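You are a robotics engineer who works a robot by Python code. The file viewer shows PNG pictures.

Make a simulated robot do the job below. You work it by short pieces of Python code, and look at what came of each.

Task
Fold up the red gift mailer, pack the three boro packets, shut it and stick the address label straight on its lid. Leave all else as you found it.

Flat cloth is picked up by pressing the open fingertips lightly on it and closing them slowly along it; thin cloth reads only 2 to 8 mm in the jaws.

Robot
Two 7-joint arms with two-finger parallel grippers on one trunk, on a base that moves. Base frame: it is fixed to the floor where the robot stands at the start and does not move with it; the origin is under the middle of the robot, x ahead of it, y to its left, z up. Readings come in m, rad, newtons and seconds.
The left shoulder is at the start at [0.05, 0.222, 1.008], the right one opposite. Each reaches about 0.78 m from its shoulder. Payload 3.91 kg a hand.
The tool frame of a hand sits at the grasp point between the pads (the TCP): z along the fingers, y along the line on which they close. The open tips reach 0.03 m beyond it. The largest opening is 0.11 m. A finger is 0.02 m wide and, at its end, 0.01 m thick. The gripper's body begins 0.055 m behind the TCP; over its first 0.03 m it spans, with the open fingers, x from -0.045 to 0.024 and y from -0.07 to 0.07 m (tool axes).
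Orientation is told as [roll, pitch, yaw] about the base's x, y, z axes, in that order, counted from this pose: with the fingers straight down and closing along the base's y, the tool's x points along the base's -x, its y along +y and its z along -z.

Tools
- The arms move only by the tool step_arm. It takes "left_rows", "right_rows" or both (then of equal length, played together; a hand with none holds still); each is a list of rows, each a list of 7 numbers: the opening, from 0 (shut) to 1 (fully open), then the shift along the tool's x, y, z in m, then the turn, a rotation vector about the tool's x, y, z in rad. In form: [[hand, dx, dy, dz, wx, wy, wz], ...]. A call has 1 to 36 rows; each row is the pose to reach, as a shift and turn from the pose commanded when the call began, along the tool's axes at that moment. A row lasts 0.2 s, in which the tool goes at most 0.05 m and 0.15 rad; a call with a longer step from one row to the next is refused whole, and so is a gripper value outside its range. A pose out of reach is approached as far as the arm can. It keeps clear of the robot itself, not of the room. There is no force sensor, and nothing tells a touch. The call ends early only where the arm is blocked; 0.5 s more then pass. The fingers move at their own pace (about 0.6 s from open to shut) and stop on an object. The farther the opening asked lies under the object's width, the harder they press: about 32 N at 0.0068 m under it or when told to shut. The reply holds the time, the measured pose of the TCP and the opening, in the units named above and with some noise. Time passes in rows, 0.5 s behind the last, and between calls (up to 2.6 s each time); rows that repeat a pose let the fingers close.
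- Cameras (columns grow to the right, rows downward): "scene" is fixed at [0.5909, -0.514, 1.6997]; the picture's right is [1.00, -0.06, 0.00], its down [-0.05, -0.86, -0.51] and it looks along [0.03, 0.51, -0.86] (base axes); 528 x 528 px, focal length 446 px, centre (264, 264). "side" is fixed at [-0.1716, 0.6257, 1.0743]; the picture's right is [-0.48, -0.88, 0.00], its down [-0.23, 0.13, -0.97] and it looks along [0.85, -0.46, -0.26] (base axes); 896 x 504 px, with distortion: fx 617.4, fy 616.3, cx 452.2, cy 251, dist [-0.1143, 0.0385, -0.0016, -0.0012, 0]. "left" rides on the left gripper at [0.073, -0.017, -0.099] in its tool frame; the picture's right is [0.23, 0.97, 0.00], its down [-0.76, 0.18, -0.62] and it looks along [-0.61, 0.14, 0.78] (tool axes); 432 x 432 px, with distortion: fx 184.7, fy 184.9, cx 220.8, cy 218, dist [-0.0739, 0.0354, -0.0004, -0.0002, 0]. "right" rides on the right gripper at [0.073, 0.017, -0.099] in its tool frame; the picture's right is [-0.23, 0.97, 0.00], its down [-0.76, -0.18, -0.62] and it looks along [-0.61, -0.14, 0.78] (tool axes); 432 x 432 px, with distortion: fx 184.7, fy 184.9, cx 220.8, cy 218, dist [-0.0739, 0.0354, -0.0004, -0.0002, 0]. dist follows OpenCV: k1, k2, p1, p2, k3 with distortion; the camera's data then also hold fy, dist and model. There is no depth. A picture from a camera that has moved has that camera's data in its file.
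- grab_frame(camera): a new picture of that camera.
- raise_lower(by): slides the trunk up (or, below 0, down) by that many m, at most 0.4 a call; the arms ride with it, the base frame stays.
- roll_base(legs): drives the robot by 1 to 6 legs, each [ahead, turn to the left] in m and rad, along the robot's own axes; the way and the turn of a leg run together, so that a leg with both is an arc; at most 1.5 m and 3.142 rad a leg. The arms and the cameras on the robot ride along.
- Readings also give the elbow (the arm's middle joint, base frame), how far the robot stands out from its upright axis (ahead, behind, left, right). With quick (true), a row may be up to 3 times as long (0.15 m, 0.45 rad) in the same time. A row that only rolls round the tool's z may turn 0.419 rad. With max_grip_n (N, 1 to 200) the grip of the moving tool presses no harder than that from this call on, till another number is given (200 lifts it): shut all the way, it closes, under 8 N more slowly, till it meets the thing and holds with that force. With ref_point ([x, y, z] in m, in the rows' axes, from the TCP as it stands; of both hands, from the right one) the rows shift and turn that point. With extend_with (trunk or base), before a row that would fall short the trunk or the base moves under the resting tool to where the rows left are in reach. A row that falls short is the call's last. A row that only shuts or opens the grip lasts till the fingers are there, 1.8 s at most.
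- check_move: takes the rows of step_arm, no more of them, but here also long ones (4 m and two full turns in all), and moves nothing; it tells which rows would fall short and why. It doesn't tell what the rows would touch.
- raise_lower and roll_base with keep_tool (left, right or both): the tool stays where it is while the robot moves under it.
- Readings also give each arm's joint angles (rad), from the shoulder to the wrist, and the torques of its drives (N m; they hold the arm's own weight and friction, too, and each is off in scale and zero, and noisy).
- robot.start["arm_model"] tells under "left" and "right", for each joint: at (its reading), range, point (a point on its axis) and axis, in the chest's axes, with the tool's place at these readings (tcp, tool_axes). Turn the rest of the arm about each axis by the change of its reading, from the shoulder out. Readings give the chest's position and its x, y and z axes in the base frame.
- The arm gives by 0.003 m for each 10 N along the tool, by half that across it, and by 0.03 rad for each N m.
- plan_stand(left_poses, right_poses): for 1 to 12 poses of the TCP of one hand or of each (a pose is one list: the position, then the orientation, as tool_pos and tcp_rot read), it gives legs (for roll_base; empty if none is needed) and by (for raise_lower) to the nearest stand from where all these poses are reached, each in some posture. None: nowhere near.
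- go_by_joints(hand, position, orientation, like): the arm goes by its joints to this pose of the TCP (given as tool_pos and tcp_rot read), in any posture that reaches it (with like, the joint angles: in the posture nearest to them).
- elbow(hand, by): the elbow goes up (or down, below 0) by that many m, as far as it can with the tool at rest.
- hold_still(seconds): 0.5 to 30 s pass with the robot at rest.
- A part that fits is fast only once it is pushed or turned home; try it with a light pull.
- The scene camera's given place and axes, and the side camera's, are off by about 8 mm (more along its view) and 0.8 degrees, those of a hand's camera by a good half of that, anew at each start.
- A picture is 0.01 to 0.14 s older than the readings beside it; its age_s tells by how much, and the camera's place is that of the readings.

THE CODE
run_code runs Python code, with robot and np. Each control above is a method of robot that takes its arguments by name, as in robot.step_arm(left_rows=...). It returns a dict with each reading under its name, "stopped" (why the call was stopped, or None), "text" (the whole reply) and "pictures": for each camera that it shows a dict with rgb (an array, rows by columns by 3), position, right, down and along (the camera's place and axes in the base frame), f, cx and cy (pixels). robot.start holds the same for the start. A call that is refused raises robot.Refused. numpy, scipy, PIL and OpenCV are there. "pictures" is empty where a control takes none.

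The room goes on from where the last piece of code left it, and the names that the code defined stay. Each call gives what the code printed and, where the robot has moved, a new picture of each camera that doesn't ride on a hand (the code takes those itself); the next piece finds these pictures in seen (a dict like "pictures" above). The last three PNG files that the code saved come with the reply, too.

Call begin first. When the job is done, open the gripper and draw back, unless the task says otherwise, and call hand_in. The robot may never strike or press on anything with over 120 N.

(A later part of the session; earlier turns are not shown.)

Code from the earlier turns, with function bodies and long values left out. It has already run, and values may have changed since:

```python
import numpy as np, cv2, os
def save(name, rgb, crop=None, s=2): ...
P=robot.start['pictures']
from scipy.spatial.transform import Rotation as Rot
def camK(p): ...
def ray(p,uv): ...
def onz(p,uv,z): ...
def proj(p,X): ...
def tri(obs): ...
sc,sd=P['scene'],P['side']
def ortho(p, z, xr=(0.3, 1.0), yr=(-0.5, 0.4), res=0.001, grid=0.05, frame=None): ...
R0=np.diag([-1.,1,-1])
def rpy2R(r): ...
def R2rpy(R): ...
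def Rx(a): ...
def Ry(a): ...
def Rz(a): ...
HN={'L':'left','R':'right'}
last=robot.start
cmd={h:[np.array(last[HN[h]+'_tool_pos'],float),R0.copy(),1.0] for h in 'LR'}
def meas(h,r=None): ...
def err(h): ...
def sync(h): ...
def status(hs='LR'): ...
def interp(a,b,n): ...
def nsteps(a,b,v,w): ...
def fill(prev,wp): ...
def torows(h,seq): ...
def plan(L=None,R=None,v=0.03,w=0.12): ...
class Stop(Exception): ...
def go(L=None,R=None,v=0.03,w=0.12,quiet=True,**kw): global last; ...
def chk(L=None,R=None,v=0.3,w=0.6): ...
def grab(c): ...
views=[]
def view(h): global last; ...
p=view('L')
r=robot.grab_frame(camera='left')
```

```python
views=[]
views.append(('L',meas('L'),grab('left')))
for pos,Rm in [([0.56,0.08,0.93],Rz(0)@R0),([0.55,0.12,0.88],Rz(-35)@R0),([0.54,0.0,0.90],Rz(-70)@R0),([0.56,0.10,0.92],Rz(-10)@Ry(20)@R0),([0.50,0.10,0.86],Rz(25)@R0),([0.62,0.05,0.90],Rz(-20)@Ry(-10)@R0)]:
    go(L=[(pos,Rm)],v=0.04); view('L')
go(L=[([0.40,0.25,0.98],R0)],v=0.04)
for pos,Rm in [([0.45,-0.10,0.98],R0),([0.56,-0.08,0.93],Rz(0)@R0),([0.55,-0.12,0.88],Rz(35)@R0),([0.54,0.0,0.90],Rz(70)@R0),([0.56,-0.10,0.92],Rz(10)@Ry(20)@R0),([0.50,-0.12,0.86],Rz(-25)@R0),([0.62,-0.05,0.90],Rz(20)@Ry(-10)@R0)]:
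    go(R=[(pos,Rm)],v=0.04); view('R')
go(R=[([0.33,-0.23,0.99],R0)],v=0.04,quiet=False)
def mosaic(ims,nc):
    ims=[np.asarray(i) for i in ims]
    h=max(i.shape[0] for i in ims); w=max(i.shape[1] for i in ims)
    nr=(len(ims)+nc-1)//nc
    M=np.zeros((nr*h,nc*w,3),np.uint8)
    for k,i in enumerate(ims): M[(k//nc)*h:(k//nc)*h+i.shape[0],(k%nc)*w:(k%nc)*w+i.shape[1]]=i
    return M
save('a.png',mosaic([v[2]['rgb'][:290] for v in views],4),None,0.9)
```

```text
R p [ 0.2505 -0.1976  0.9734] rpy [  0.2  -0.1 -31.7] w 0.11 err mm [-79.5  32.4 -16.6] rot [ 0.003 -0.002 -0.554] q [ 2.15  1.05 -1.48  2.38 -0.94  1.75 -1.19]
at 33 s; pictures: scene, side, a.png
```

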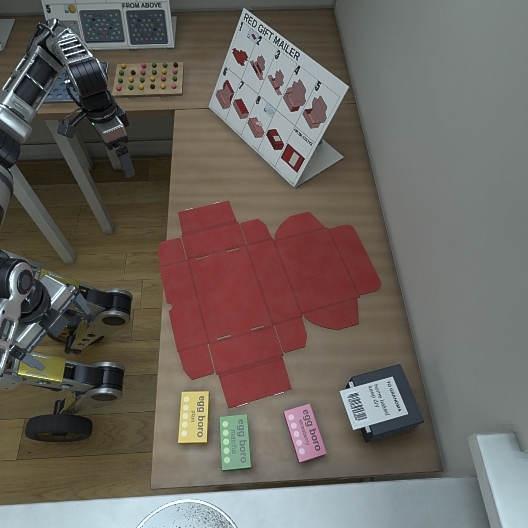

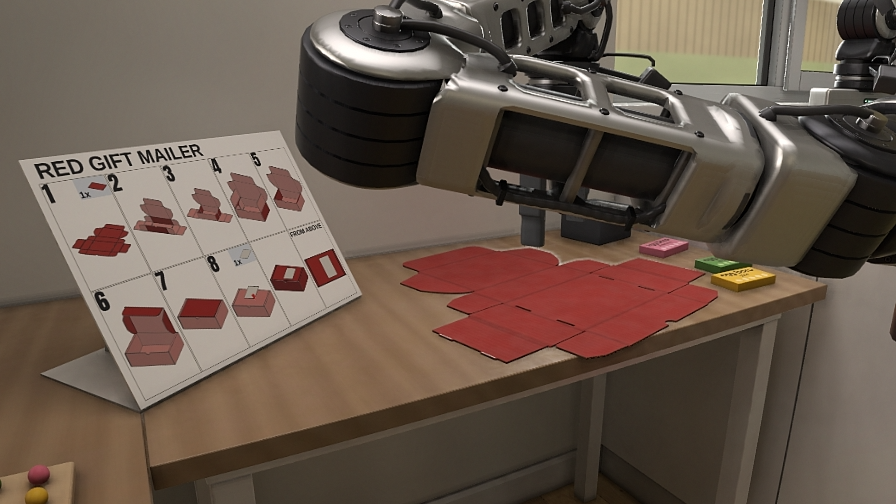

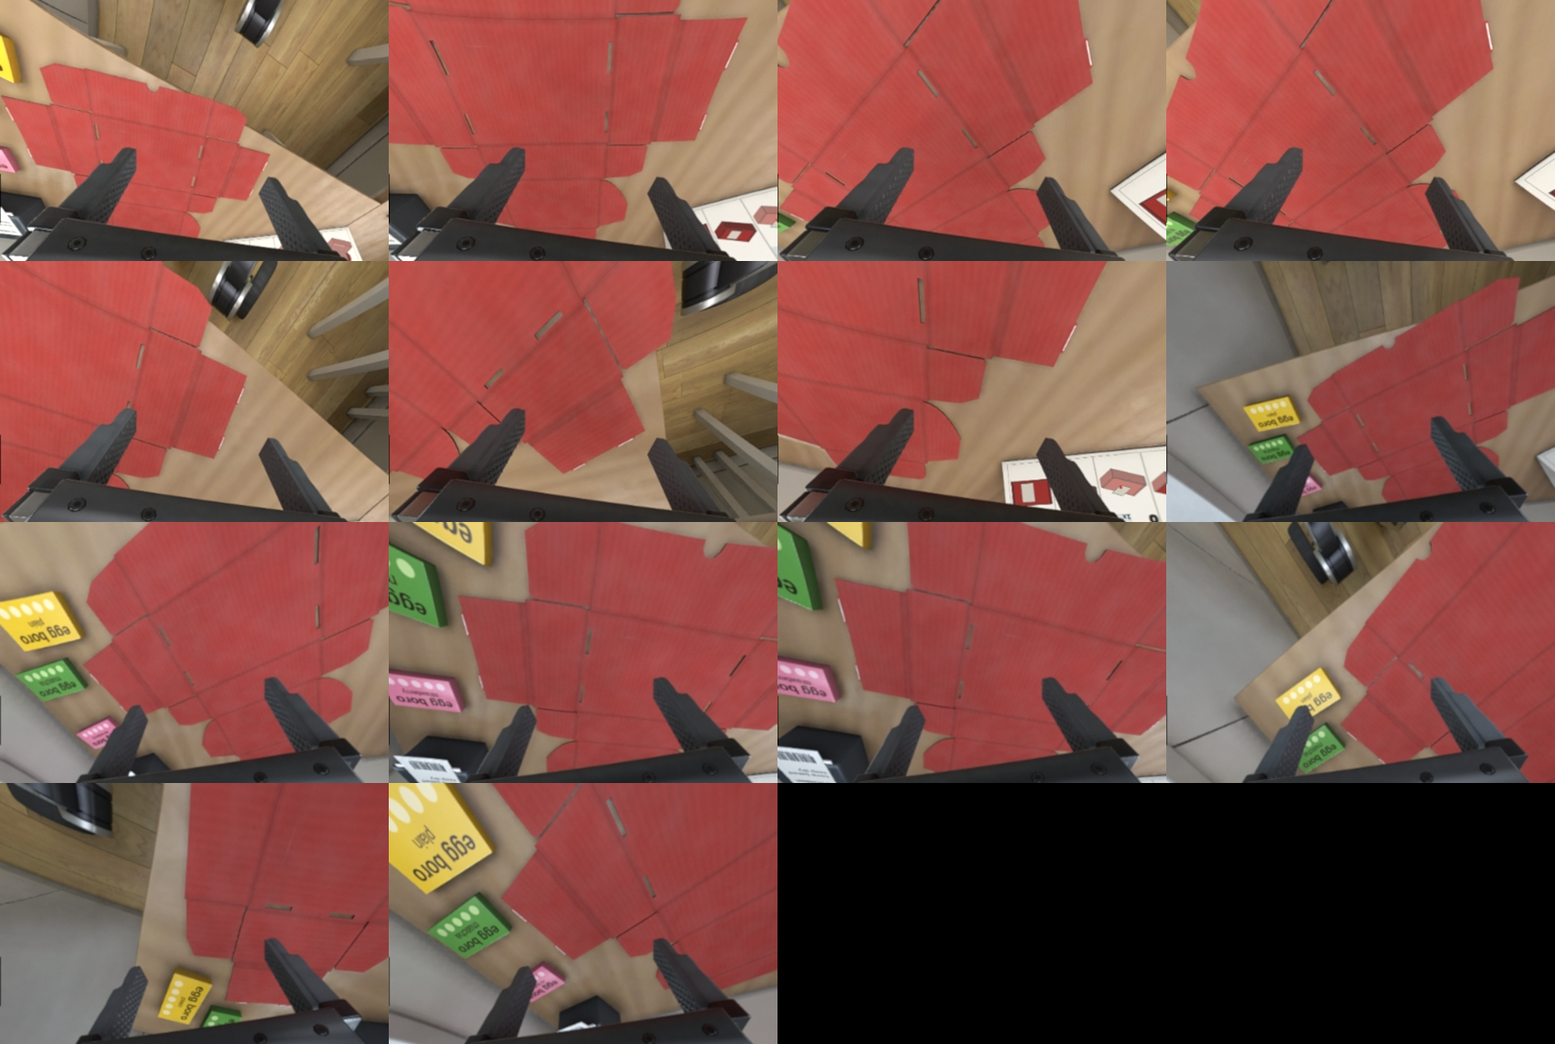

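```python
status()
for h,(p,R),_ in views: print(h,p,np.degrees(R2rpy(R)).round(1))
print(last['text'])
sync('L');sync('R')
r=chk(R=[([0.55,-0.12,0.88],Rz(35)@R0),([0.54,0.0,0.90],Rz(70)@R0)],v=0.1,w=0.3)
print(r.keys()); print({k:v for k,v in r.items() if k not in('text',)})
r=chk(R=[([0.45,-0.12,0.9],R0)],v=0.1,w=0.3)
print({k:v for k,v in r.items() if k not in('text',)})
```

```text
L p [0.3009 0.2489 0.9616] rpy [-0.2 -0.1 31.1] w 0.1101 err mm [-99.1  -1.1 -18.4] rot [-0.003 -0.002  0.543] q [ 2.04  1.19 -1.5   2.25 -1.12  1.83 -1.47]
R p [ 0.2505 -0.1976  0.9734] rpy [  0.2  -0.1 -31.7] w 0.11 err mm [-79.5  32.4 -16.6] rot [ 0.003 -0.002 -0.554] q [ 2.15  1.05 -1.48  2.38 -0.94  1.75 -1.19]
L [0.3999 0.0498 0.9995] [ 0.1  0.1 13.2]
L [0.5597 0.0788 0.9303] [0.  0.  0.2]
L [0.548  0.1202 0.8796] [ -0.1  -0.3 -35.1]
L [0.5488 0.1067 0.8816] [ -0.1  -0.1 -38.8]
L [0.5136 0.2035 0.9023] [-0.3 19.8 21. ]
L [0.4625 0.1709 0.844 ] [ 0.1  0.  56.1]
L [0.5911 0.1918 0.8815] [ 0.1 -9.8 11.2]
R [ 0.4488 -0.1     0.9812] [ 0.   0.1 -0.1]
R [ 0.5592 -0.0797  0.932 ] [ 0.  -0.1 -0.1]
R [ 0.5497 -0.1201  0.8803] [-0.1 -0.2 34.9]
R [ 0.5489 -0.1076  0.8813] [ 0.  -0.2 38.5]
R [ 0.514  -0.2024  0.9028] [  0.2  19.9 -21.5]
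R [ 0.452  -0.1893  0.8438] [  0.2   0.  -56.7]
R [ 0.5896 -0.1953  0.8841] [ -0.1  -9.9 -11.6]
time: 33.2
left_tool_pos: [0.3009, 0.2489, 0.9616]
left_tcp_rot: [-0.003, -0.001, 0.543]
left_width: 0.1101
left_joint angles: [2.035, 1.187, -1.504, 2.246, -1.115, 1.834, -1.47]
left_joint torques: [6.06, -2.64, 6.84, -1.87, 0.08, -0.14, 0.02]
left_elbow: [0.1676, 0.4912, 1.0712]
right_tool_pos: [0.2505, -0.1976, 0.9734]
right_tcp_rot: [0.003, -0.001, -0.554]
right_width: 0.11
right_joint angles: [2.147, 1.052, -1.482, 2.381, -0.941, 1.751, -1.189]
right_joint torques: [6.35, -2.89, 3.43, -3.72, -0.01, 0.11, -0.12]
right_elbow: [0.1852, -0.4711, 1.1015]
right joints allow a turn about the tool's z of: [4.538, -1.92]
trunk travel left (down, up): [-0.25, 0.232]
robot x, y, heading: [-0.0, -0.0009, -0.003]
stands out: [0.35, 0.293, 0.552, 0.53]
chest position: [0.0003, -0.0006, 1.01]
chest axes: [[1.0, 0.0, 0.0], [0.0, 1.0, 0.0], [0.0, 0.0, 1.0]]
right hand would fall short: row 5, 6, 7 (row 5: joint 7 at its end (1 is at the shoulder); short by 0.025 m and 0.14 rad; another posture of the arm reaches the last pose; with extend_with the robot looks for a place from which the rows are in reach)
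dict_keys(['stopped', 'text', 'right hand would fall short', 'pictures'])
{'stopped': None, 'right hand would fall short': 'row 5, 6, 7 (row 5: joint 7 at its end (1 is at the shoulder); short by 0.025 m and 0.14 rad; another posture of the arm reaches the last pose; with extend_with the robot looks for a place from which the rows are in reach)', 'pictures': {}}
every row is in reach
{'stopped': None, 'every row is in reach': '', 'pictures': {}}
at 33 s; pictures: scene, side
```

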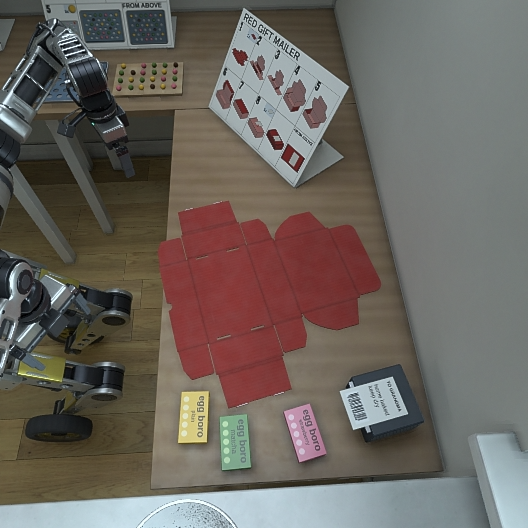

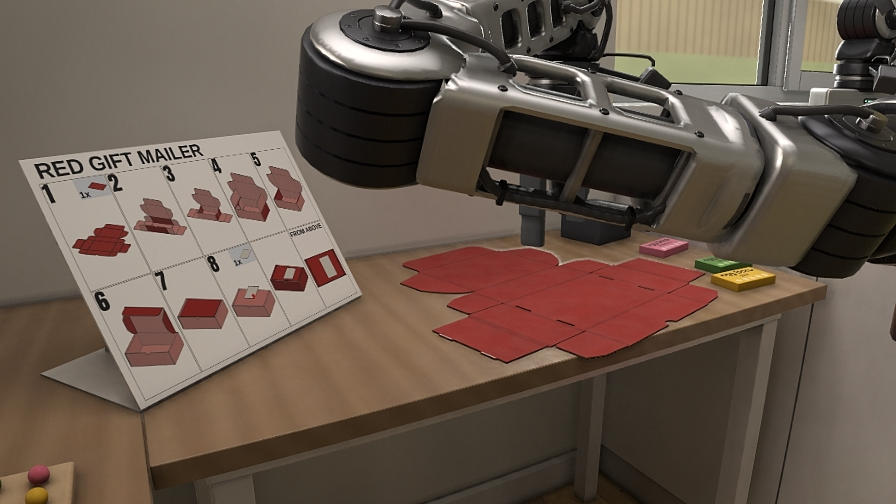

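```python
def go(L=None,R=None,v=0.03,w=0.12,quiet=True,tol=0.012,rtol=0.1,check=True,**kw):
    global last
    seq=plan(L,R,v,w); n=len(next(iter(seq.values())))
    i=0
    while i<n:
        j=min(n,i+36)
        while any(np.linalg.norm(Rot.from_matrix(cmd[h][1].T@s[1]).as_rotvec())>2.8 for h in seq for s in seq[h][i:j]): j-=1
        args={HN[h]+'_rows':torows(h,seq[h][i:j]) for h in seq}
        if check:
            c=robot.check_move(**args)
            if 'every row is in reach' not in c['text'] or 'short' in c['text']:
                print('NOT MOVED (rows %d..%d of %d):'%(i,j,n),c['text'][:600]); raise Stop('reach')
        last=robot.step_arm(**args,**kw)
        for h in seq: cmd[h]=[seq[h][j-1][0].copy(),seq[h][j-1][1].copy(),seq[h][j-1][2]]
        odd=[k for k in last if k not in robot.start and 'joints allow' not in k]
        if odd: print('NOTE',{k:last[k] for k in odd})
        if last['stopped']:
            print('STOPPED',last['stopped']); status()
            for h in seq: sync(h)
            raise Stop(last['stopped'])
        for h in seq:
            e,wv=err(h)
            if np.linalg.norm(e)>tol or np.linalg.norm(wv)>rtol:
                print('OFF TRACK'); status(); raise Stop('off')
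        i=j
    if not quiet: status(''.join(seq))
    return last
BF=(Rz(13.3),np.array([0.536,-0.014,0]))
ims=[ortho(views[i][2],0.742,xr=(-0.17,0.39),yr=(-0.3,0.3),res=0.0005,grid=0.05,frame=BF) for i in (1,8)]
save('a.png',ims[0],None,1);save('b.png',ims[1],None,1)
save('c.png',ortho(seen['scene'],0.742,xr=(-0.17,0.39),yr=(-0.3,0.3),res=0.0005,grid=0.05,frame=BF),None,1)
sc1=seen['scene']
```

```text
at 33 s; pictures: a.png, b.png, c.png
```

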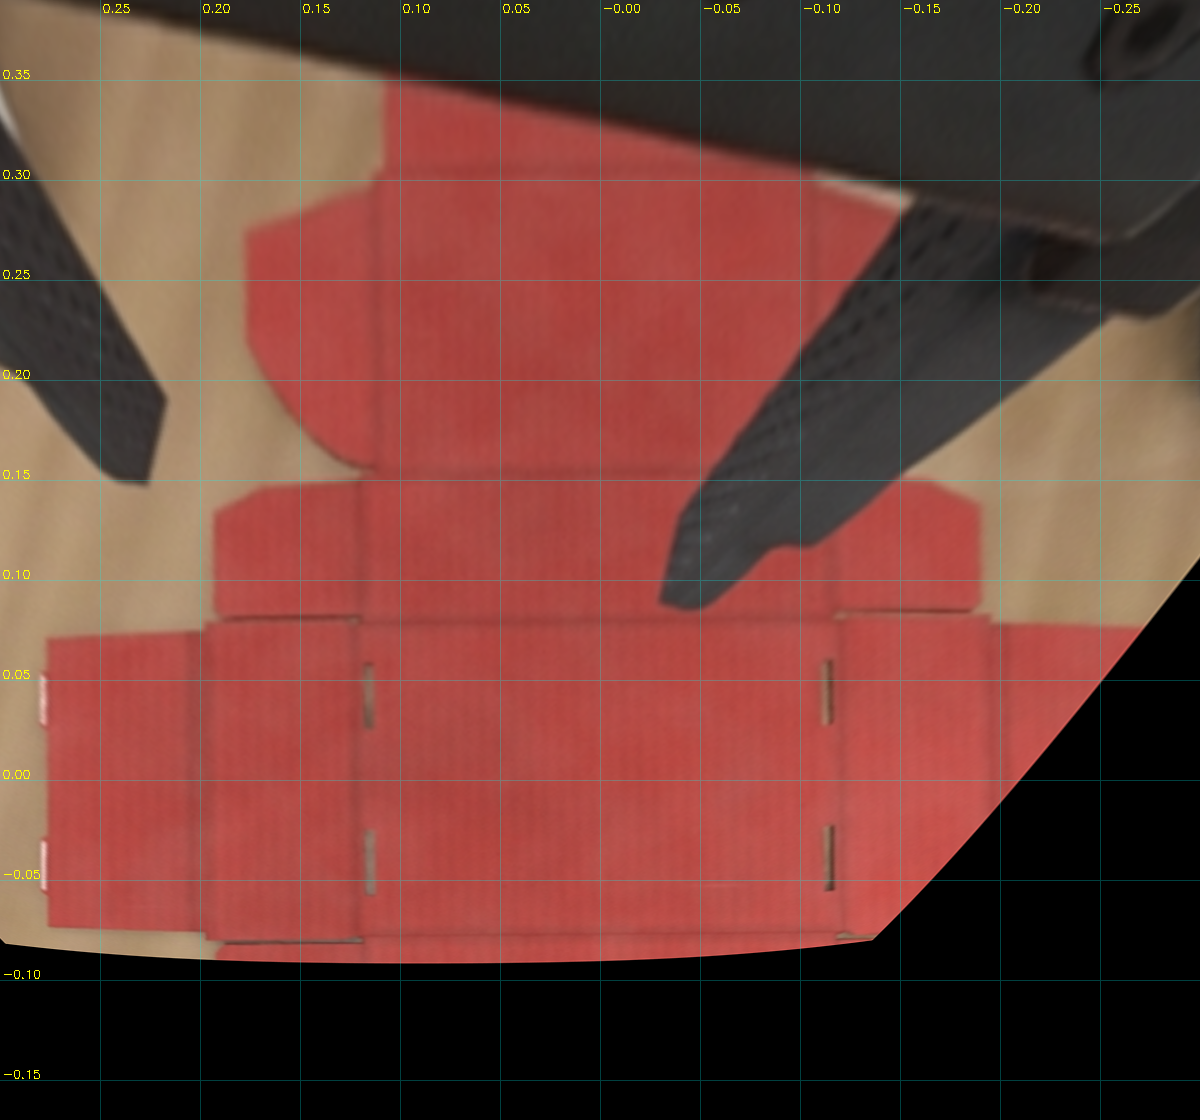

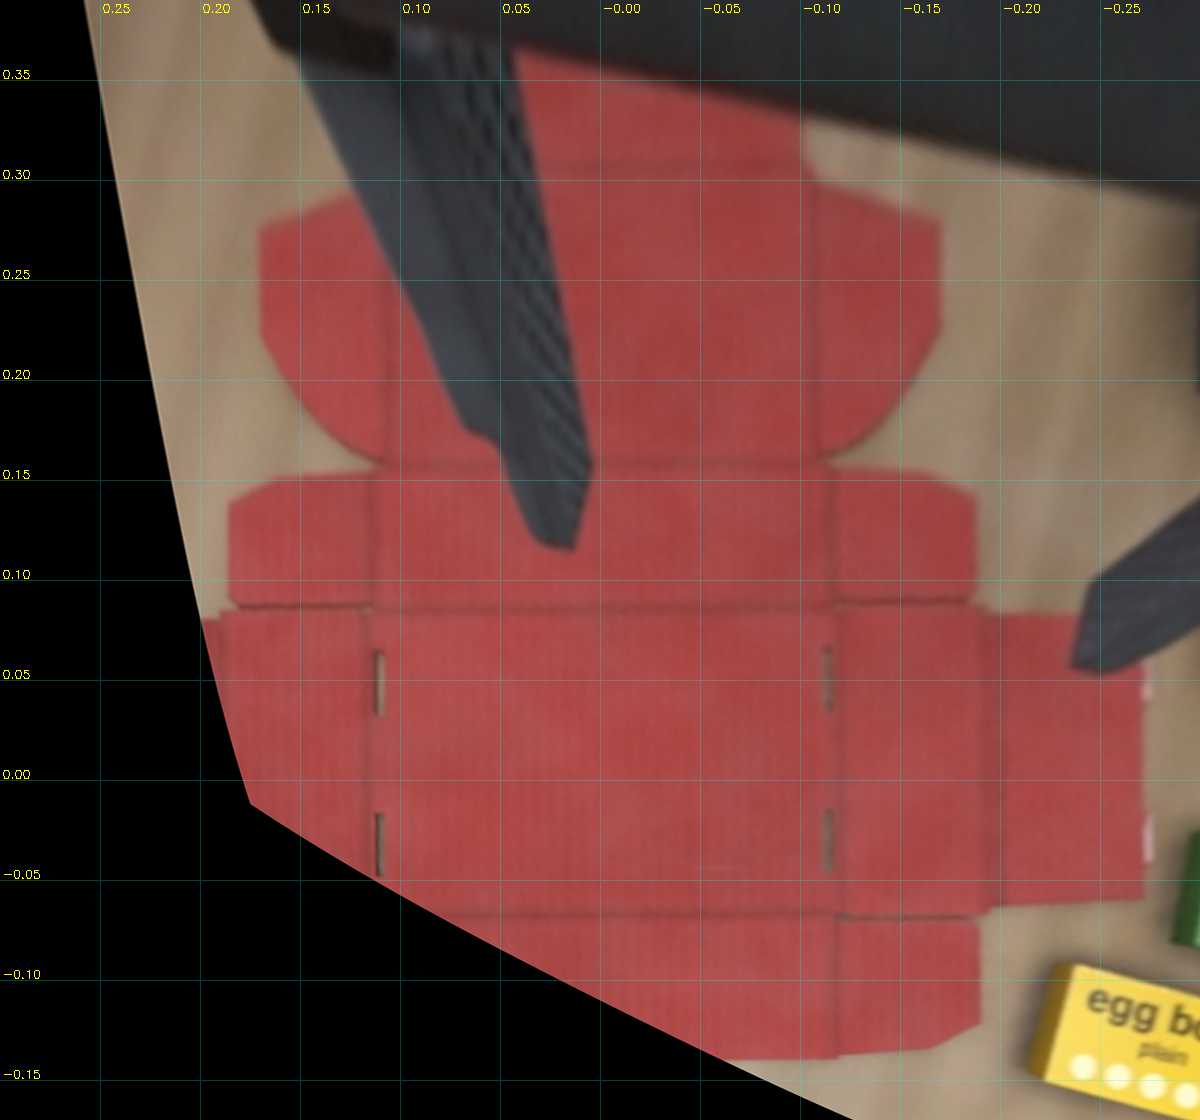

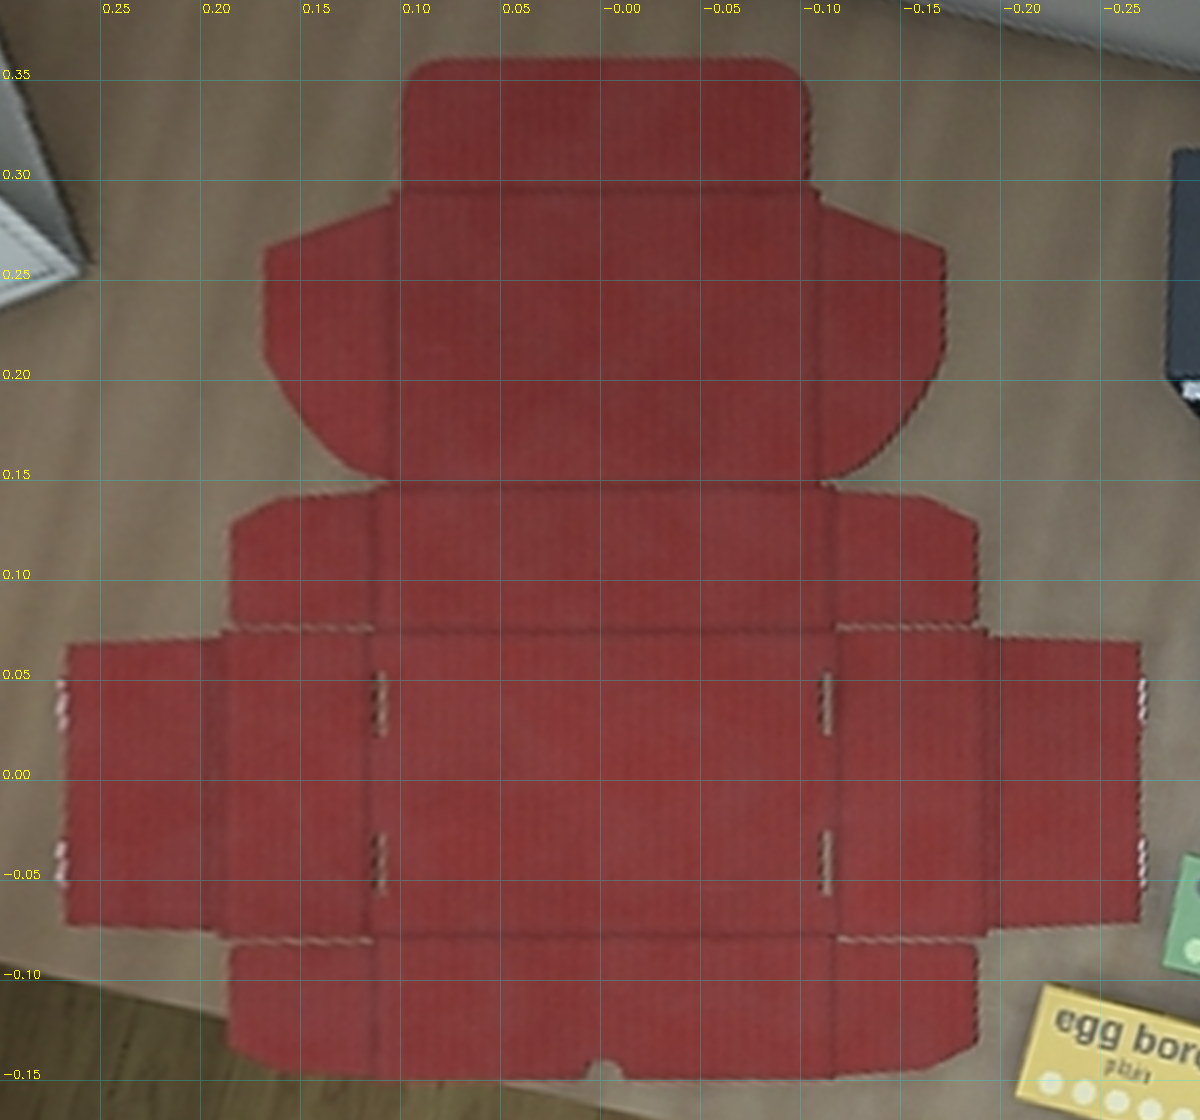

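```python
from scipy.optimize import least_squares
from scipy.ndimage import map_coordinates, gaussian_filter
S0=dict(a=0.0765,b=0.118,Hf=0.072,Hb=0.072,e=0.115,el=0.187,inn=0.269,ia=0.0705,ia0=0.074,lw=0.107,ld=0.297,td=0.362,tw=0.102,dw=0.170,s1=0.1915,s2=0.198)
def segs(S):
    a,b=S['a'],S['b'];o=[]
    for s in (1,-1):
        # outline: p0,p1,outward normal
        o+=[('o',(-a-S['Hf'],s*0.02),(-a-S['Hf'],s*0.108),(-1,0)),
            ('o',(-a-0.012,s*S['el']),(-a-0.05,s*S['el']),(0,s)),
            ('o',(a+0.012,s*S['el']),(a+0.05,s*S['el']),(0,s)),
            ('o',(-0.02,s*S['inn']),(0.02,s*S['inn']),(0,s)),
            ('o',(S['ia0'],s*0.205),(S['ia'],s*0.262),(1,0)),
            ('o',(-S['ia0'],s*0.205),(-S['ia'],s*0.262),(-1,0)),
            ('o',(0.222,s*S['dw']),(0.26,s*S['dw']),(0,s)),
            ('o',(0.308,s*S['tw']),(0.34,s*S['tw']),(0,s)),
            ('o',(S['td'],s*0.005),(S['td'],s*0.075),(1,0)),
            ('c',(a,s*0.005),(a,s*0.1),(1,0)),('c',(-a,s*0.005),(-a,s*0.1),(1,0)),
            ('c',(a+S['Hb'],s*0.005),(a+S['Hb'],s*0.095),(1,0)),('c',(S['ld'],s*0.005),(S['ld'],s*0.095),(1,0)),
            ('c',(-0.018,s*b),(0.018,s*b),(0,1)),
            ('c',(a+0.01,s*S['e']),(a+0.06,s*S['e']),(0,1)),('c',(-a-0.01,s*S['e']),(-a-0.06,s*S['e']),(0,1)),
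            ('c',(0.165,s*S['lw']),(0.28,s*S['lw']),(0,1))]
    return o
NS=5
def samples(S):
    pts=[];ns=[];ty=[]
    for t,p0,p1,n in segs(S):
        for u in np.linspace(0,1,NS):
            pts.append(np.array(p0)*(1-u)+np.array(p1)*u);ns.append(n);ty.append(t)
    return np.array(pts),np.array(ns,float),np.array(ty)
CC={c:np.zeros(6) for c in ('left','right','scene','side')}
def corr(p,name,cc=None):
    cc=(cc or CC)[name]
    K,d,R,c=camK(p)
    q=dict(p); q['position']=c+R.T@cc[:3]
    R2=Rot.from_rotvec(cc[3:]).as_matrix()@R
    q['right'],q['down'],q['along']=R2
    return q
calv=[(HN[h],p) for h,_,p in views]+[('left',P['left']),('scene',sc1),('side',P['side'])]
def toW(uv,pose):
    c,s=np.cos(pose[2]),np.sin(pose[2])
    return np.c_[pose[0]+c*uv[:,0]-s*uv[:,1],pose[1]+s*uv[:,0]+c*uv[:,1],np.full(len(uv),pose[3])]
def detect(p,S,pose,rng):
    pts,ns,ty=samples(S); rgb=p['rgb'].astype(float)
    red=(rgb[...,0]-rgb[...,1])/(rgb.sum(2)+1)
    lum=rgb[...,0]; out=[]
    ts=np.linspace(-rng,rng,41)
    K,d,R,c=camK(p)
    for i in range(len(pts)):
        tn=np.array([-ns[i][1],ns[i][0]])
        prof=[];lp=[];ok=True
        for o in (-0.003,0,0.003):
            W=toW(pts[i]+o*tn+ts[:,None]*ns[i],pose)
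            C=(W-c)@R.T
            if (C[:,2]<0.03).any() or (np.abs(C[:,:2]/C[:,2:])>1.35).any(): ok=False;break
            uv=proj(p,W)
            if uv.min()<3 or uv[:,0].max()>rgb.shape[1]-4 or uv[:,1].max()>rgb.shape[0]-4: ok=False;break
            prof.append(map_coordinates(red,[uv[:,1],uv[:,0]],order=1)); lp.append(map_coordinates(lum,[uv[:,1],uv[:,0]],order=1))
        if not ok: continue
        prof=np.mean(prof,0);lp=np.mean(lp,0)
        if ty[i]=='o':
            hi,lo=prof[:4].mean(),prof[-4:].mean()
            if hi<0.22 or lo>0.17 or lo<0.03 or lp[-4:].mean()<90: continue
            k=np.argmax(prof<(hi+lo)/2)
            if k<2: continue
            t=ts[k-1]+(ts[k]-ts[k-1])*(prof[k-1]-(hi+lo)/2)/(prof[k-1]-prof[k])
        else:
            if prof.min()<0.2: continue
            dk=np.linspace(lp[:4].mean(),lp[-4:].mean(),41)-lp
            k=np.argmax(dk)
            if dk[k]<6 or k<4 or k>36: continue
            wgt=np.clip(dk-dk[k]*0.5,0,None); wgt[np.abs(np.arange(41)-k)>12]=0
            t=(wgt*ts).sum()/wgt.sum()
        out.append((i,proj(p,toW((pts[i]+t*ns[i])[None],pose))[0]))
    return out
S=dict(S0);keys=list(S0); pose=np.array([0.537,-0.014,np.radians(13.4),0.741]); cn=list(CC)
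def unpack(x):
    return {c:x[6*i:6*i+6] for i,c in enumerate(cn)},x[24:28],dict(S,**dict(zip(keys,x[28:])))
x=np.r_[np.zeros(24),pose,[S[k] for k in keys]]
for it,rng in enumerate((0.016,0.009,0.007)):
    det=[detect(corr(p,n),S,pose,rng) for n,p in calv]
    def res(x):
        cc,ps,Sx=unpack(x); pts,ns,ty=samples(Sx); o=[]
        c,s=np.cos(ps[2]),np.sin(ps[2])
        for (n,p),dd in zip(calv,det):
            if not dd: continue
            ii=[d[0] for d in dd]; W=onz(corr(p,n,cc),[d[1] for d in dd],ps[3])[:,:2]-ps[:2]
            uv=np.c_[c*W[:,0]+s*W[:,1],-s*W[:,0]+c*W[:,1]]
            o.append(((uv-pts[ii])*ns[ii]).sum(1)/(0.001 if n!='side' else 0.003))
        o.append(x[:24]/np.tile([.005]*3+[.01]*3,4))
        o.append((x[28:]-np.array([S0[k] for k in keys]))/0.01)
        return np.concatenate(o)
    sol=least_squares(res,x,loss='soft_l1',x_scale=0.001); x=sol.x
    CC,pose,S=unpack(x); rr=res(x)
    print([len(d) for d in det],'med',np.median(np.abs(rr)),'rms',rr.std())
print(CC); print(pose,np.degrees(pose[2])); print({k:round(v,4) for k,v in S.items()})
```

```text
[115, 82, 66, 70, 51, 39, 61, 89, 91, 68, 74, 48, 35, 46, 149, 140, 135] med 0.47501692671370055 rms 0.8821813673508767
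[118, 94, 71, 72, 51, 41, 63, 107, 105, 82, 86, 50, 37, 60, 153, 140, 156] med 0.4104770824550838 rms 0.6208422692133125
[118, 95, 71, 72, 51, 42, 63, 103, 100, 84, 87, 51, 39, 56, 146, 144, 140] med 0.3763314989470856 rms 0.5642307140635101
{'left': array([-0.004 , -0.0023,  0.0064,  0.0056, -0.0009, -0.0041]), 'right': array([-0.0029, -0.006 , -0.0034,  0.0029, -0.0023, -0.0044]), 'scene': array([-0.0006, -0.004 , -0.0054,  0.0005, -0.0054,  0.0074]), 'side': array([ 0.0006,  0.0026,  0.0102, -0.0012, -0.0022, -0.0054])}
[ 0.54   -0.0127  0.2379  0.7412] 13.630471409847104
{'a': np.float64(0.0767), 'b': np.float64(0.1188), 'Hf': np.float64(0.0725), 'Hb': np.float64(0.073), 'e': np.float64(0.1153), 'el': np.float64(0.1876), 'inn': np.float64(0.2697), 'ia': np.float64(0.071), 'ia0': np.float64(0.0733), 'lw': np.float64(0.1072), 'ld': np.float64(0.2997), 'td': np.float64(0.3662), 'tw': np.float64(0.1026), 'dw': np.float64(0.171), 's1': np.float64(0.1915), 's2': np.float64(0.198)}
at 33 s; pictures: none, as the robot has not moved
```

```python
AM=robot.start['arm_model']
def fk(h,q,chest=None,full=False):
    m=AM[HN[h]]; R=np.eye(3); t=np.zeros(3); pts=[]; axs=[]
    for i in range(7):
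        pt=np.array(m['point'][i]); ax=np.array(m['axis'][i]); ax=ax/np.linalg.norm(ax)
        pts.append(R@pt+t); axs.append(R@ax)
        Ri=Rot.from_rotvec(ax*(q[i]-m['at'][i])).as_matrix()
        t=t+R@(pt-Ri@pt); R=R@Ri
    c=np.array(last['chest position']) if chest is None else np.array(chest)
    C=np.array(last['chest axes']).T
    p=C@(R@np.array(m['tcp'])+t)+c; Rt=C@R@np.array(m['tool_axes']).T
    if full: return p,Rt,np.array(pts)@C.T+c,np.array(axs)@C.T
    return p,Rt
def qnow(h): return np.array(last[HN[h]+'_joint angles'])
for h in 'LR': print(fk(h,qnow(h))[0],meas(h)[0])
def G(c):
    return corr(grab(c),c)
def look(h):
    return G(HN[h])
go(L=[([0.45,0.07,0.93],R0,0.0)],R=[([0.40,-0.15,0.98],R0)],quiet=False)
go(R=[([0.38,-0.13,0.93],Rz(35)@Rx(35)@R0)],quiet=False)
p=look('R'); save('a.png',p['rgb'],None,2)
p=look('L'); save('b.png',p['rgb'],None,2)
```

```text
[0.301  0.2484 0.9643] [0.3009 0.2489 0.9616]
[ 0.2513 -0.1969  0.9749] [ 0.2505 -0.1976  0.9734]
L p [0.4467 0.0691 0.9311] rpy [-0.1  0.1  0.2] w 0.0001 err mm [-3.3 -0.9  1.1] rot [-0.001  0.002  0.003] q [ 1.86  0.42 -1.58  1.58 -1.31  1.67 -1.97]
R p [ 0.398  -0.1467  0.9791] rpy [-0.2  0.   0.1] w 0.11 err mm [-2.   3.3 -0.9] rot [-0.004 -0.     0.001] q [ 1.96  0.69 -1.51  1.82 -1.2   1.79 -1.96]
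R p [ 0.3798 -0.1259  0.9291] rpy [35.1  0.1 35.3] w 0.11 err mm [-0.2  4.1 -0.9] rot [0.001 0.002 0.005] q [ 1.59  0.84 -1.35  1.78 -0.93  1.58 -2.74]
at 37 s; pictures: scene, side, a.png, b.png
```

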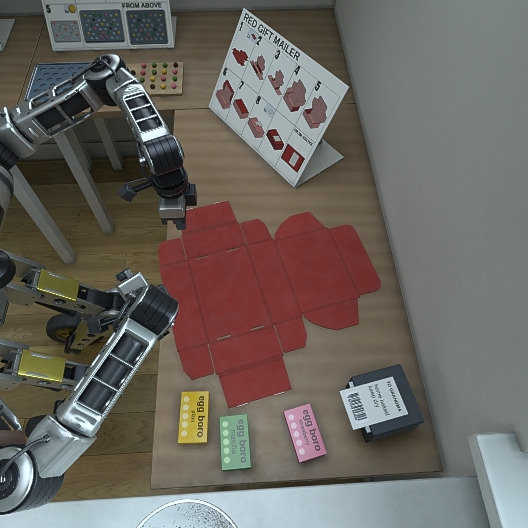

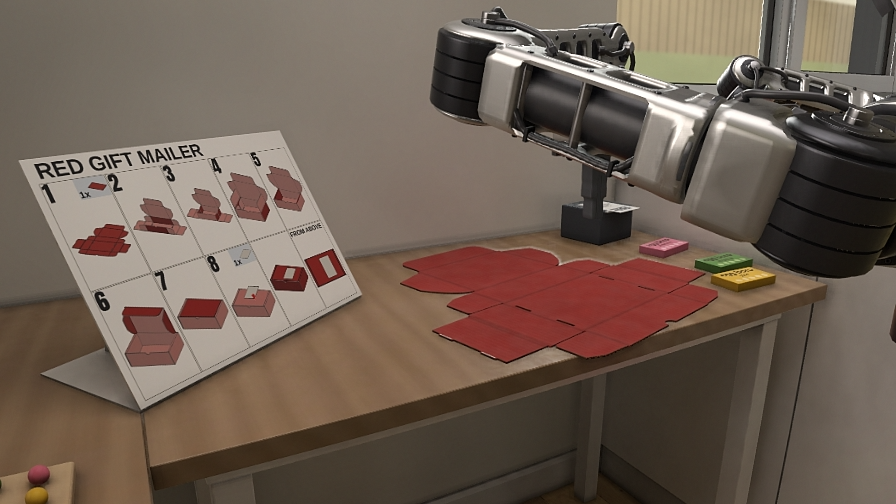

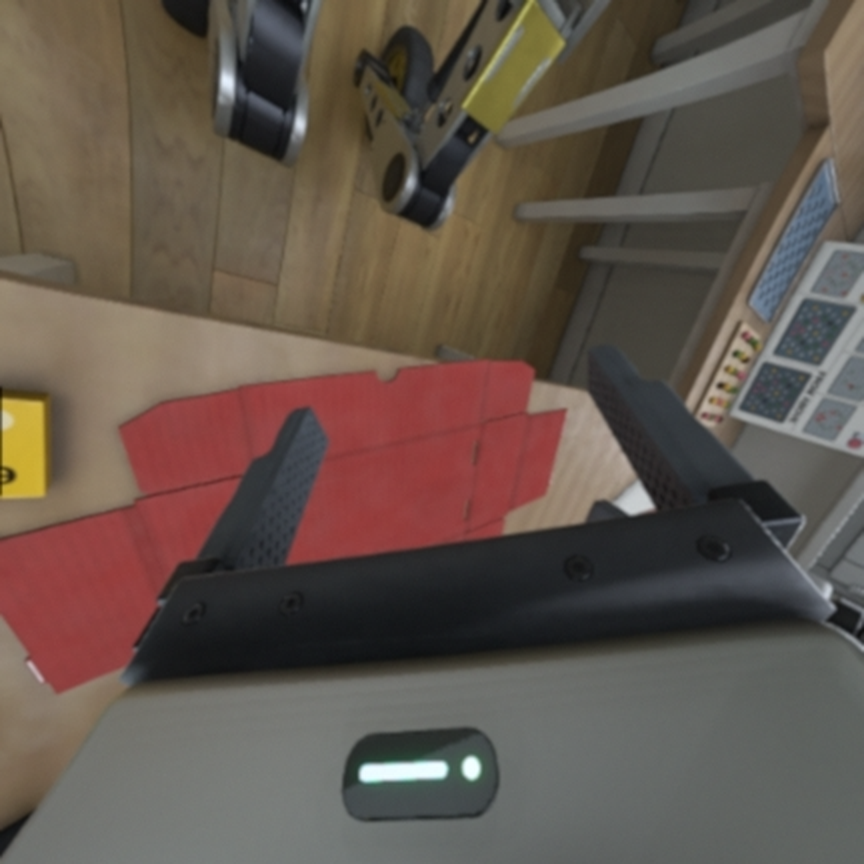

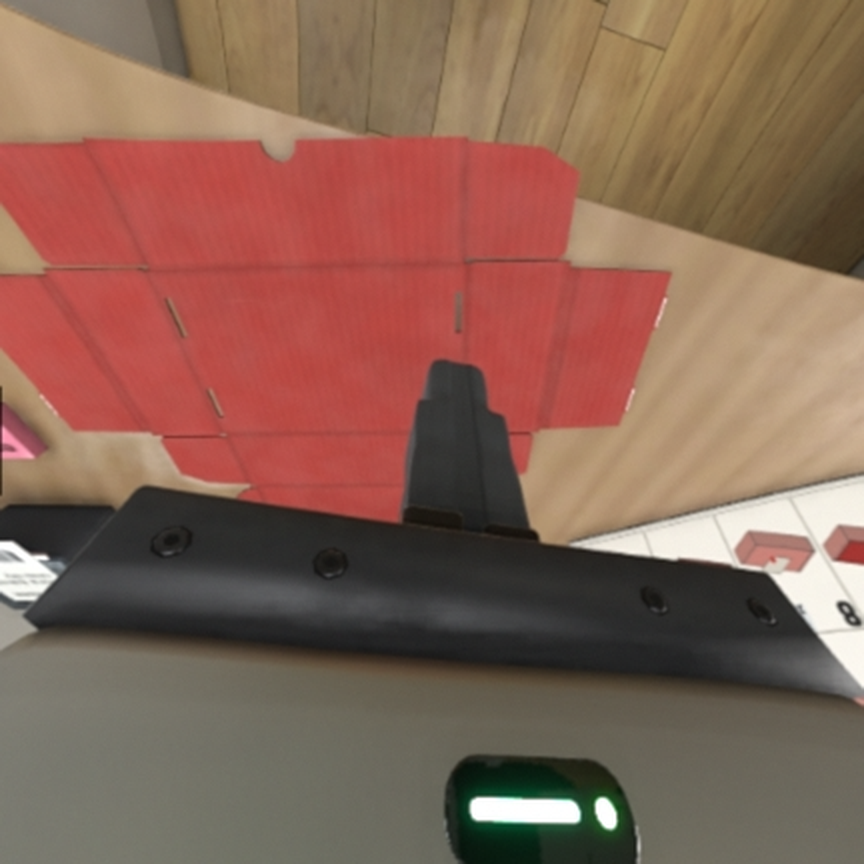

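```python
def settle(hs='LR',n=3):
    global last
    acc={h:[] for h in hs}
    for i in range(n):
        last=robot.hold_still(seconds=0.5)
        for h in hs: acc[h].append(meas(h))
    for h in hs:
        cmd[h][0]=np.mean([a[0] for a in acc[h]],0); cmd[h][1]=Rot.from_matrix([a[1] for a in acc[h]]).mean().as_matrix()
    return {h:np.std([a[0] for a in acc[h]],0) for h in hs}
print(settle(n=6))
def toolplane(h,p,xoff):
    pp,Rt=meas(h)
    # frame: ortho x -> tool z, ortho y -> tool y, ortho z -> tool x
    F=(np.c_[Rt[:,2],Rt[:,1],Rt[:,0]],pp)
    return ortho(p,xoff,xr=(-0.06,0.045),yr=(-0.08,0.08),res=0.00015,grid=0.01,frame=F)
save('a.png',toolplane('L',look('L'),0.01),None,1)
save('b.png',toolplane('R',look('R'),0.01),None,1)
```

```text
{'L': array([0., 0., 0.]), 'R': array([0., 0., 0.])}
at 40 s; pictures: scene, side, a.png, b.png
```

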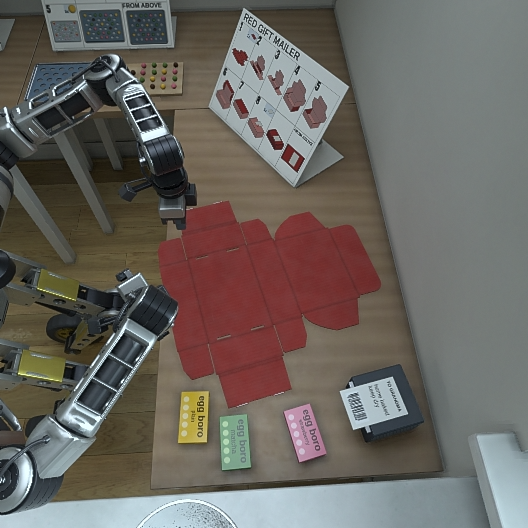

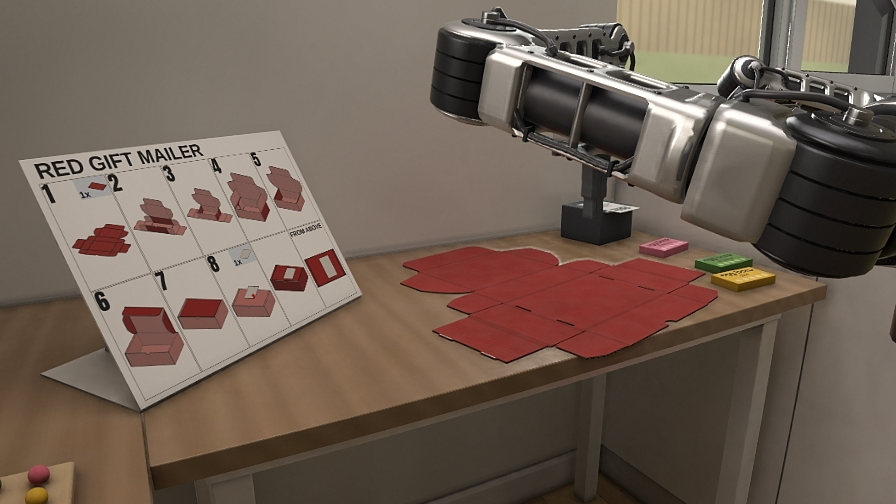

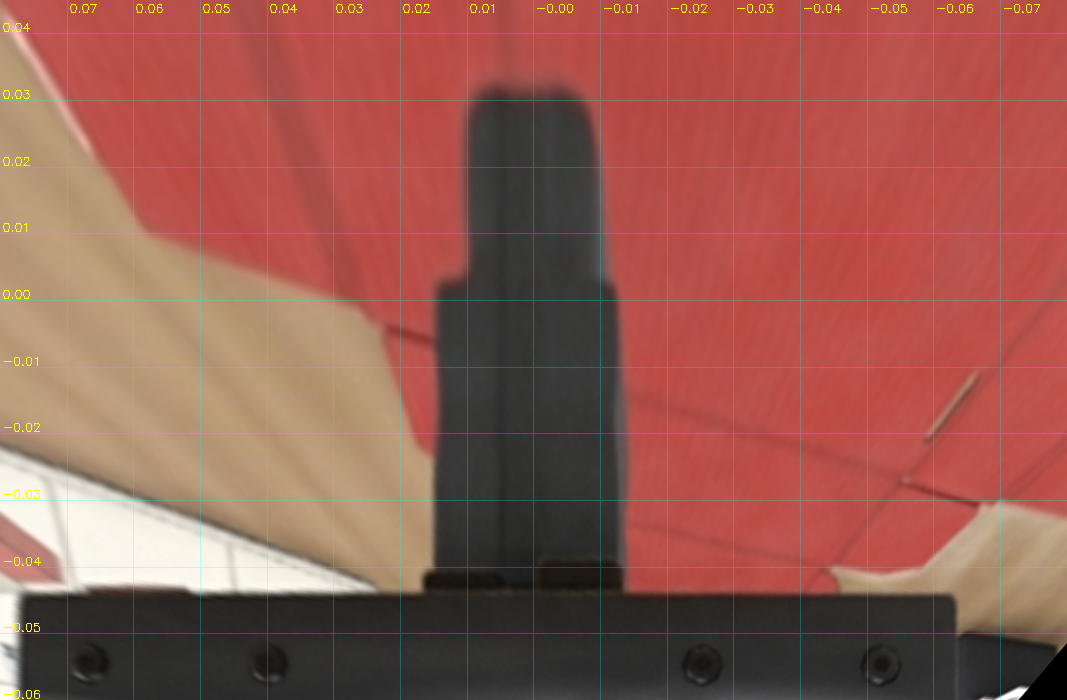

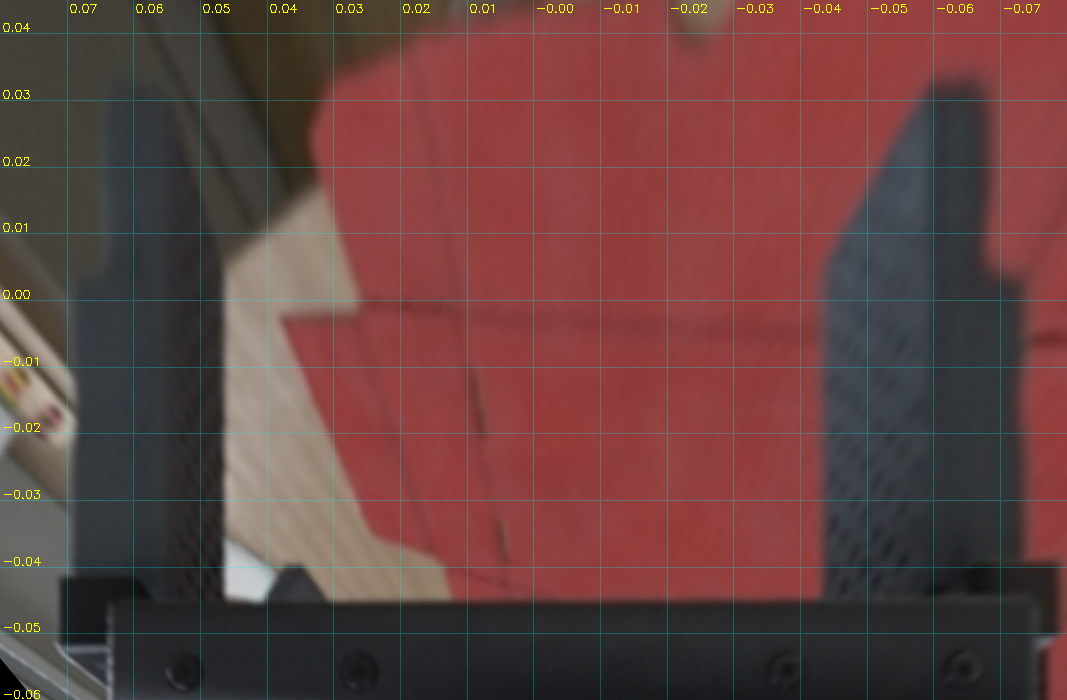

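```python
pr=look('R'); ps=corr(seen['scene'],'scene'); pd=corr(seen['side'],'side')
print('knee R',tri([(pr,(265/2,130/2)),(ps,(112,378))]))
print('knee L',tri([(pr,(420/2,200/2)),(ps,(119,304))]))
print('table edge',onz(ps,[(151,488),(174,110),(443,472),(335,108)],0.7395))
# apron from the side camera on the plane x=0.40
c,v=ray(pd,[(500,420),(500,404),(760,330)]); print(c+v*((0.40-c[0])/v[:,0])[:,None])
print('counter',tri([(ps,(469,435)),(pd,(616,167))]))
print('card',tri([(ps,(244,9)),(pd,(19,160))]),tri([(ps,(349,87)),(pd,(279,131))]))
print('label',tri([(ps,(340,391)),(pd,(620,212))]),tri([(ps,(353,430)),(pd,(639,208))]))
save('a.png',pr['rgb'][:216],None,3)
```

```text
knee R (array([ 0.1857, -0.1151,  0.4261]), [0.0018, 0.0018])
knee L (array([0.1654, 0.1424, 0.3804]), [0.0016, 0.0016])
table edge [[ 0.3835 -0.4342  0.7395]
 [ 0.3803  0.6386  0.7395]
 [ 0.9581 -0.4389  0.7395]
 [ 0.8913  0.6233  0.7395]]
[[ 0.4     0.2437  0.6689]
 [ 0.4     0.2443  0.6914]
 [ 0.4    -0.2737  0.6797]]
counter (array([ 0.9413, -0.4115,  0.89  ]), [0.0239, 0.0239])
card (array([0.6127, 0.7223, 1.0029]), [0.002, 0.002]) (array([0.8522, 0.3821, 1.0024]), [0.0026, 0.0026])
label (array([ 0.7624, -0.288 ,  0.8139]), [0.0005, 0.0005]) (array([ 0.7782, -0.3616,  0.812 ]), [0.0011, 0.0011])
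at 40 s; pictures: a.png
```

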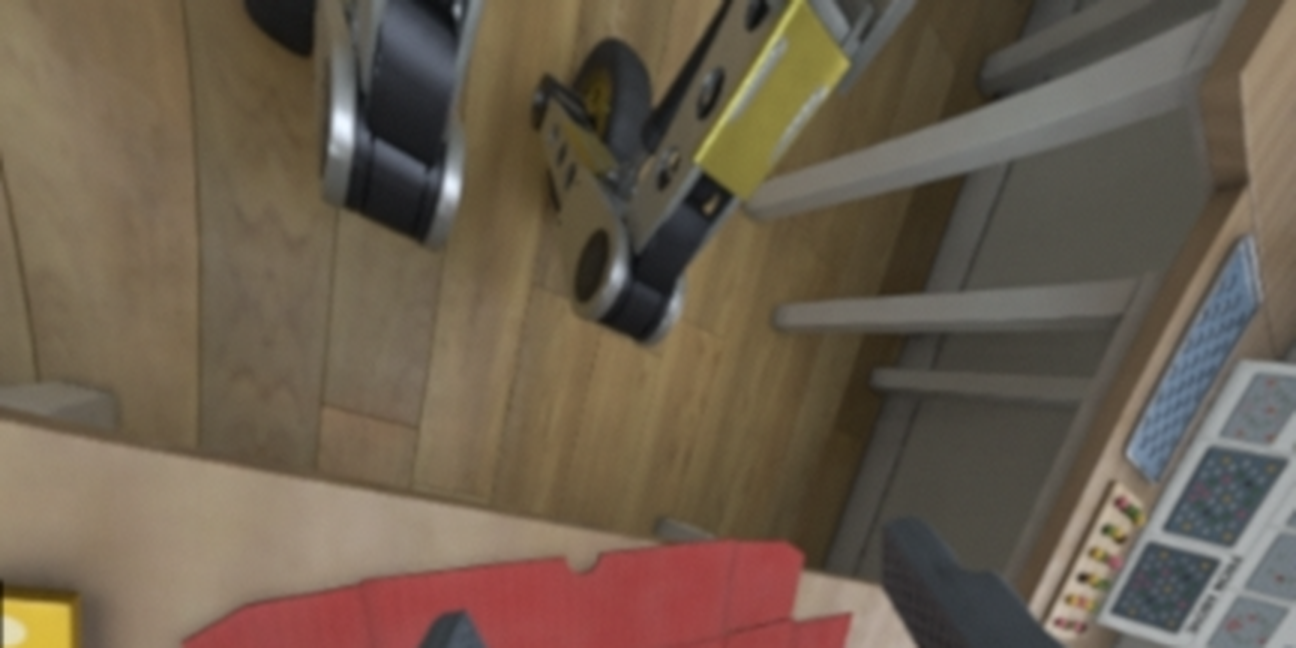

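```python
go(R=[([0.33,-0.2,1.0],Rz(-50)@R0)],L=[([0.36,0.12,0.96],R0)])
go(R=[([0.33,-0.2,1.02],Rz(-70)@Ry(-35)@R0)])
p=look('R'); pc1=p; save('a.png',p['rgb'],None,2)
go(R=[([0.33,-0.15,0.96],Rz(0)@R0)])
last=robot.roll_base(legs=[[0.10,0.0]]); print(last['text'])
settle(); status()
```

```text
time: 49.4
left_tool_pos: [0.4642, 0.1208, 0.9578]
left_tcp_rot: [0.0, -0.001, -0.001]
left_width: 0.0001
left_joint angles: [1.934, 0.672, -1.499, 1.969, -1.189, 1.731, -1.805]
left_joint torques: [9.91, -0.69, 8.91, -1.76, 0.01, -0.17, 0.09]
left_elbow: [0.3814, 0.3901, 1.0969]
right_tool_pos: [0.4315, -0.1511, 0.961]
right_tcp_rot: [0.0, 0.006, -0.002]
right_width: 0.11
right_joint angles: [2.203, 0.798, -1.749, 2.112, -1.049, 1.593, -1.859]
right_joint torques: [8.62, -1.49, 4.68, -2.88, -0.11, 0.01, -0.15]
right_elbow: [0.3345, -0.4192, 1.1376]
trunk travel left (down, up): [-0.249, 0.233]
robot x, y, heading: [0.1039, -0.0003, -0.004]
stands out: [0.407, 0.293, 0.452, 0.484]
chest position: [0.1012, -0.0002, 1.0079]
chest axes: [[1.0, 0.0, -0.0003], [0.0, 1.0, 0.0], [0.0003, 0.0, 1.0]]
L p [0.4646 0.1208 0.958 ] rpy [ 0.  -0.1 -0.1] w 0.0001 err mm [0. 0. 0.] rot [-0.  0.  0.] q [ 1.94  0.67 -1.5   1.97 -1.19  1.73 -1.8 ]
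R p [ 0.4319 -0.1511  0.9612] rpy [ 0.   0.3 -0.1] w 0.11 err mm [ 0.  0. -0.] rot [0. 0. 0.] q [ 2.2   0.8  -1.75  2.11 -1.05  1.59 -1.86]
at 51 s; pictures: scene, side, a.png
```

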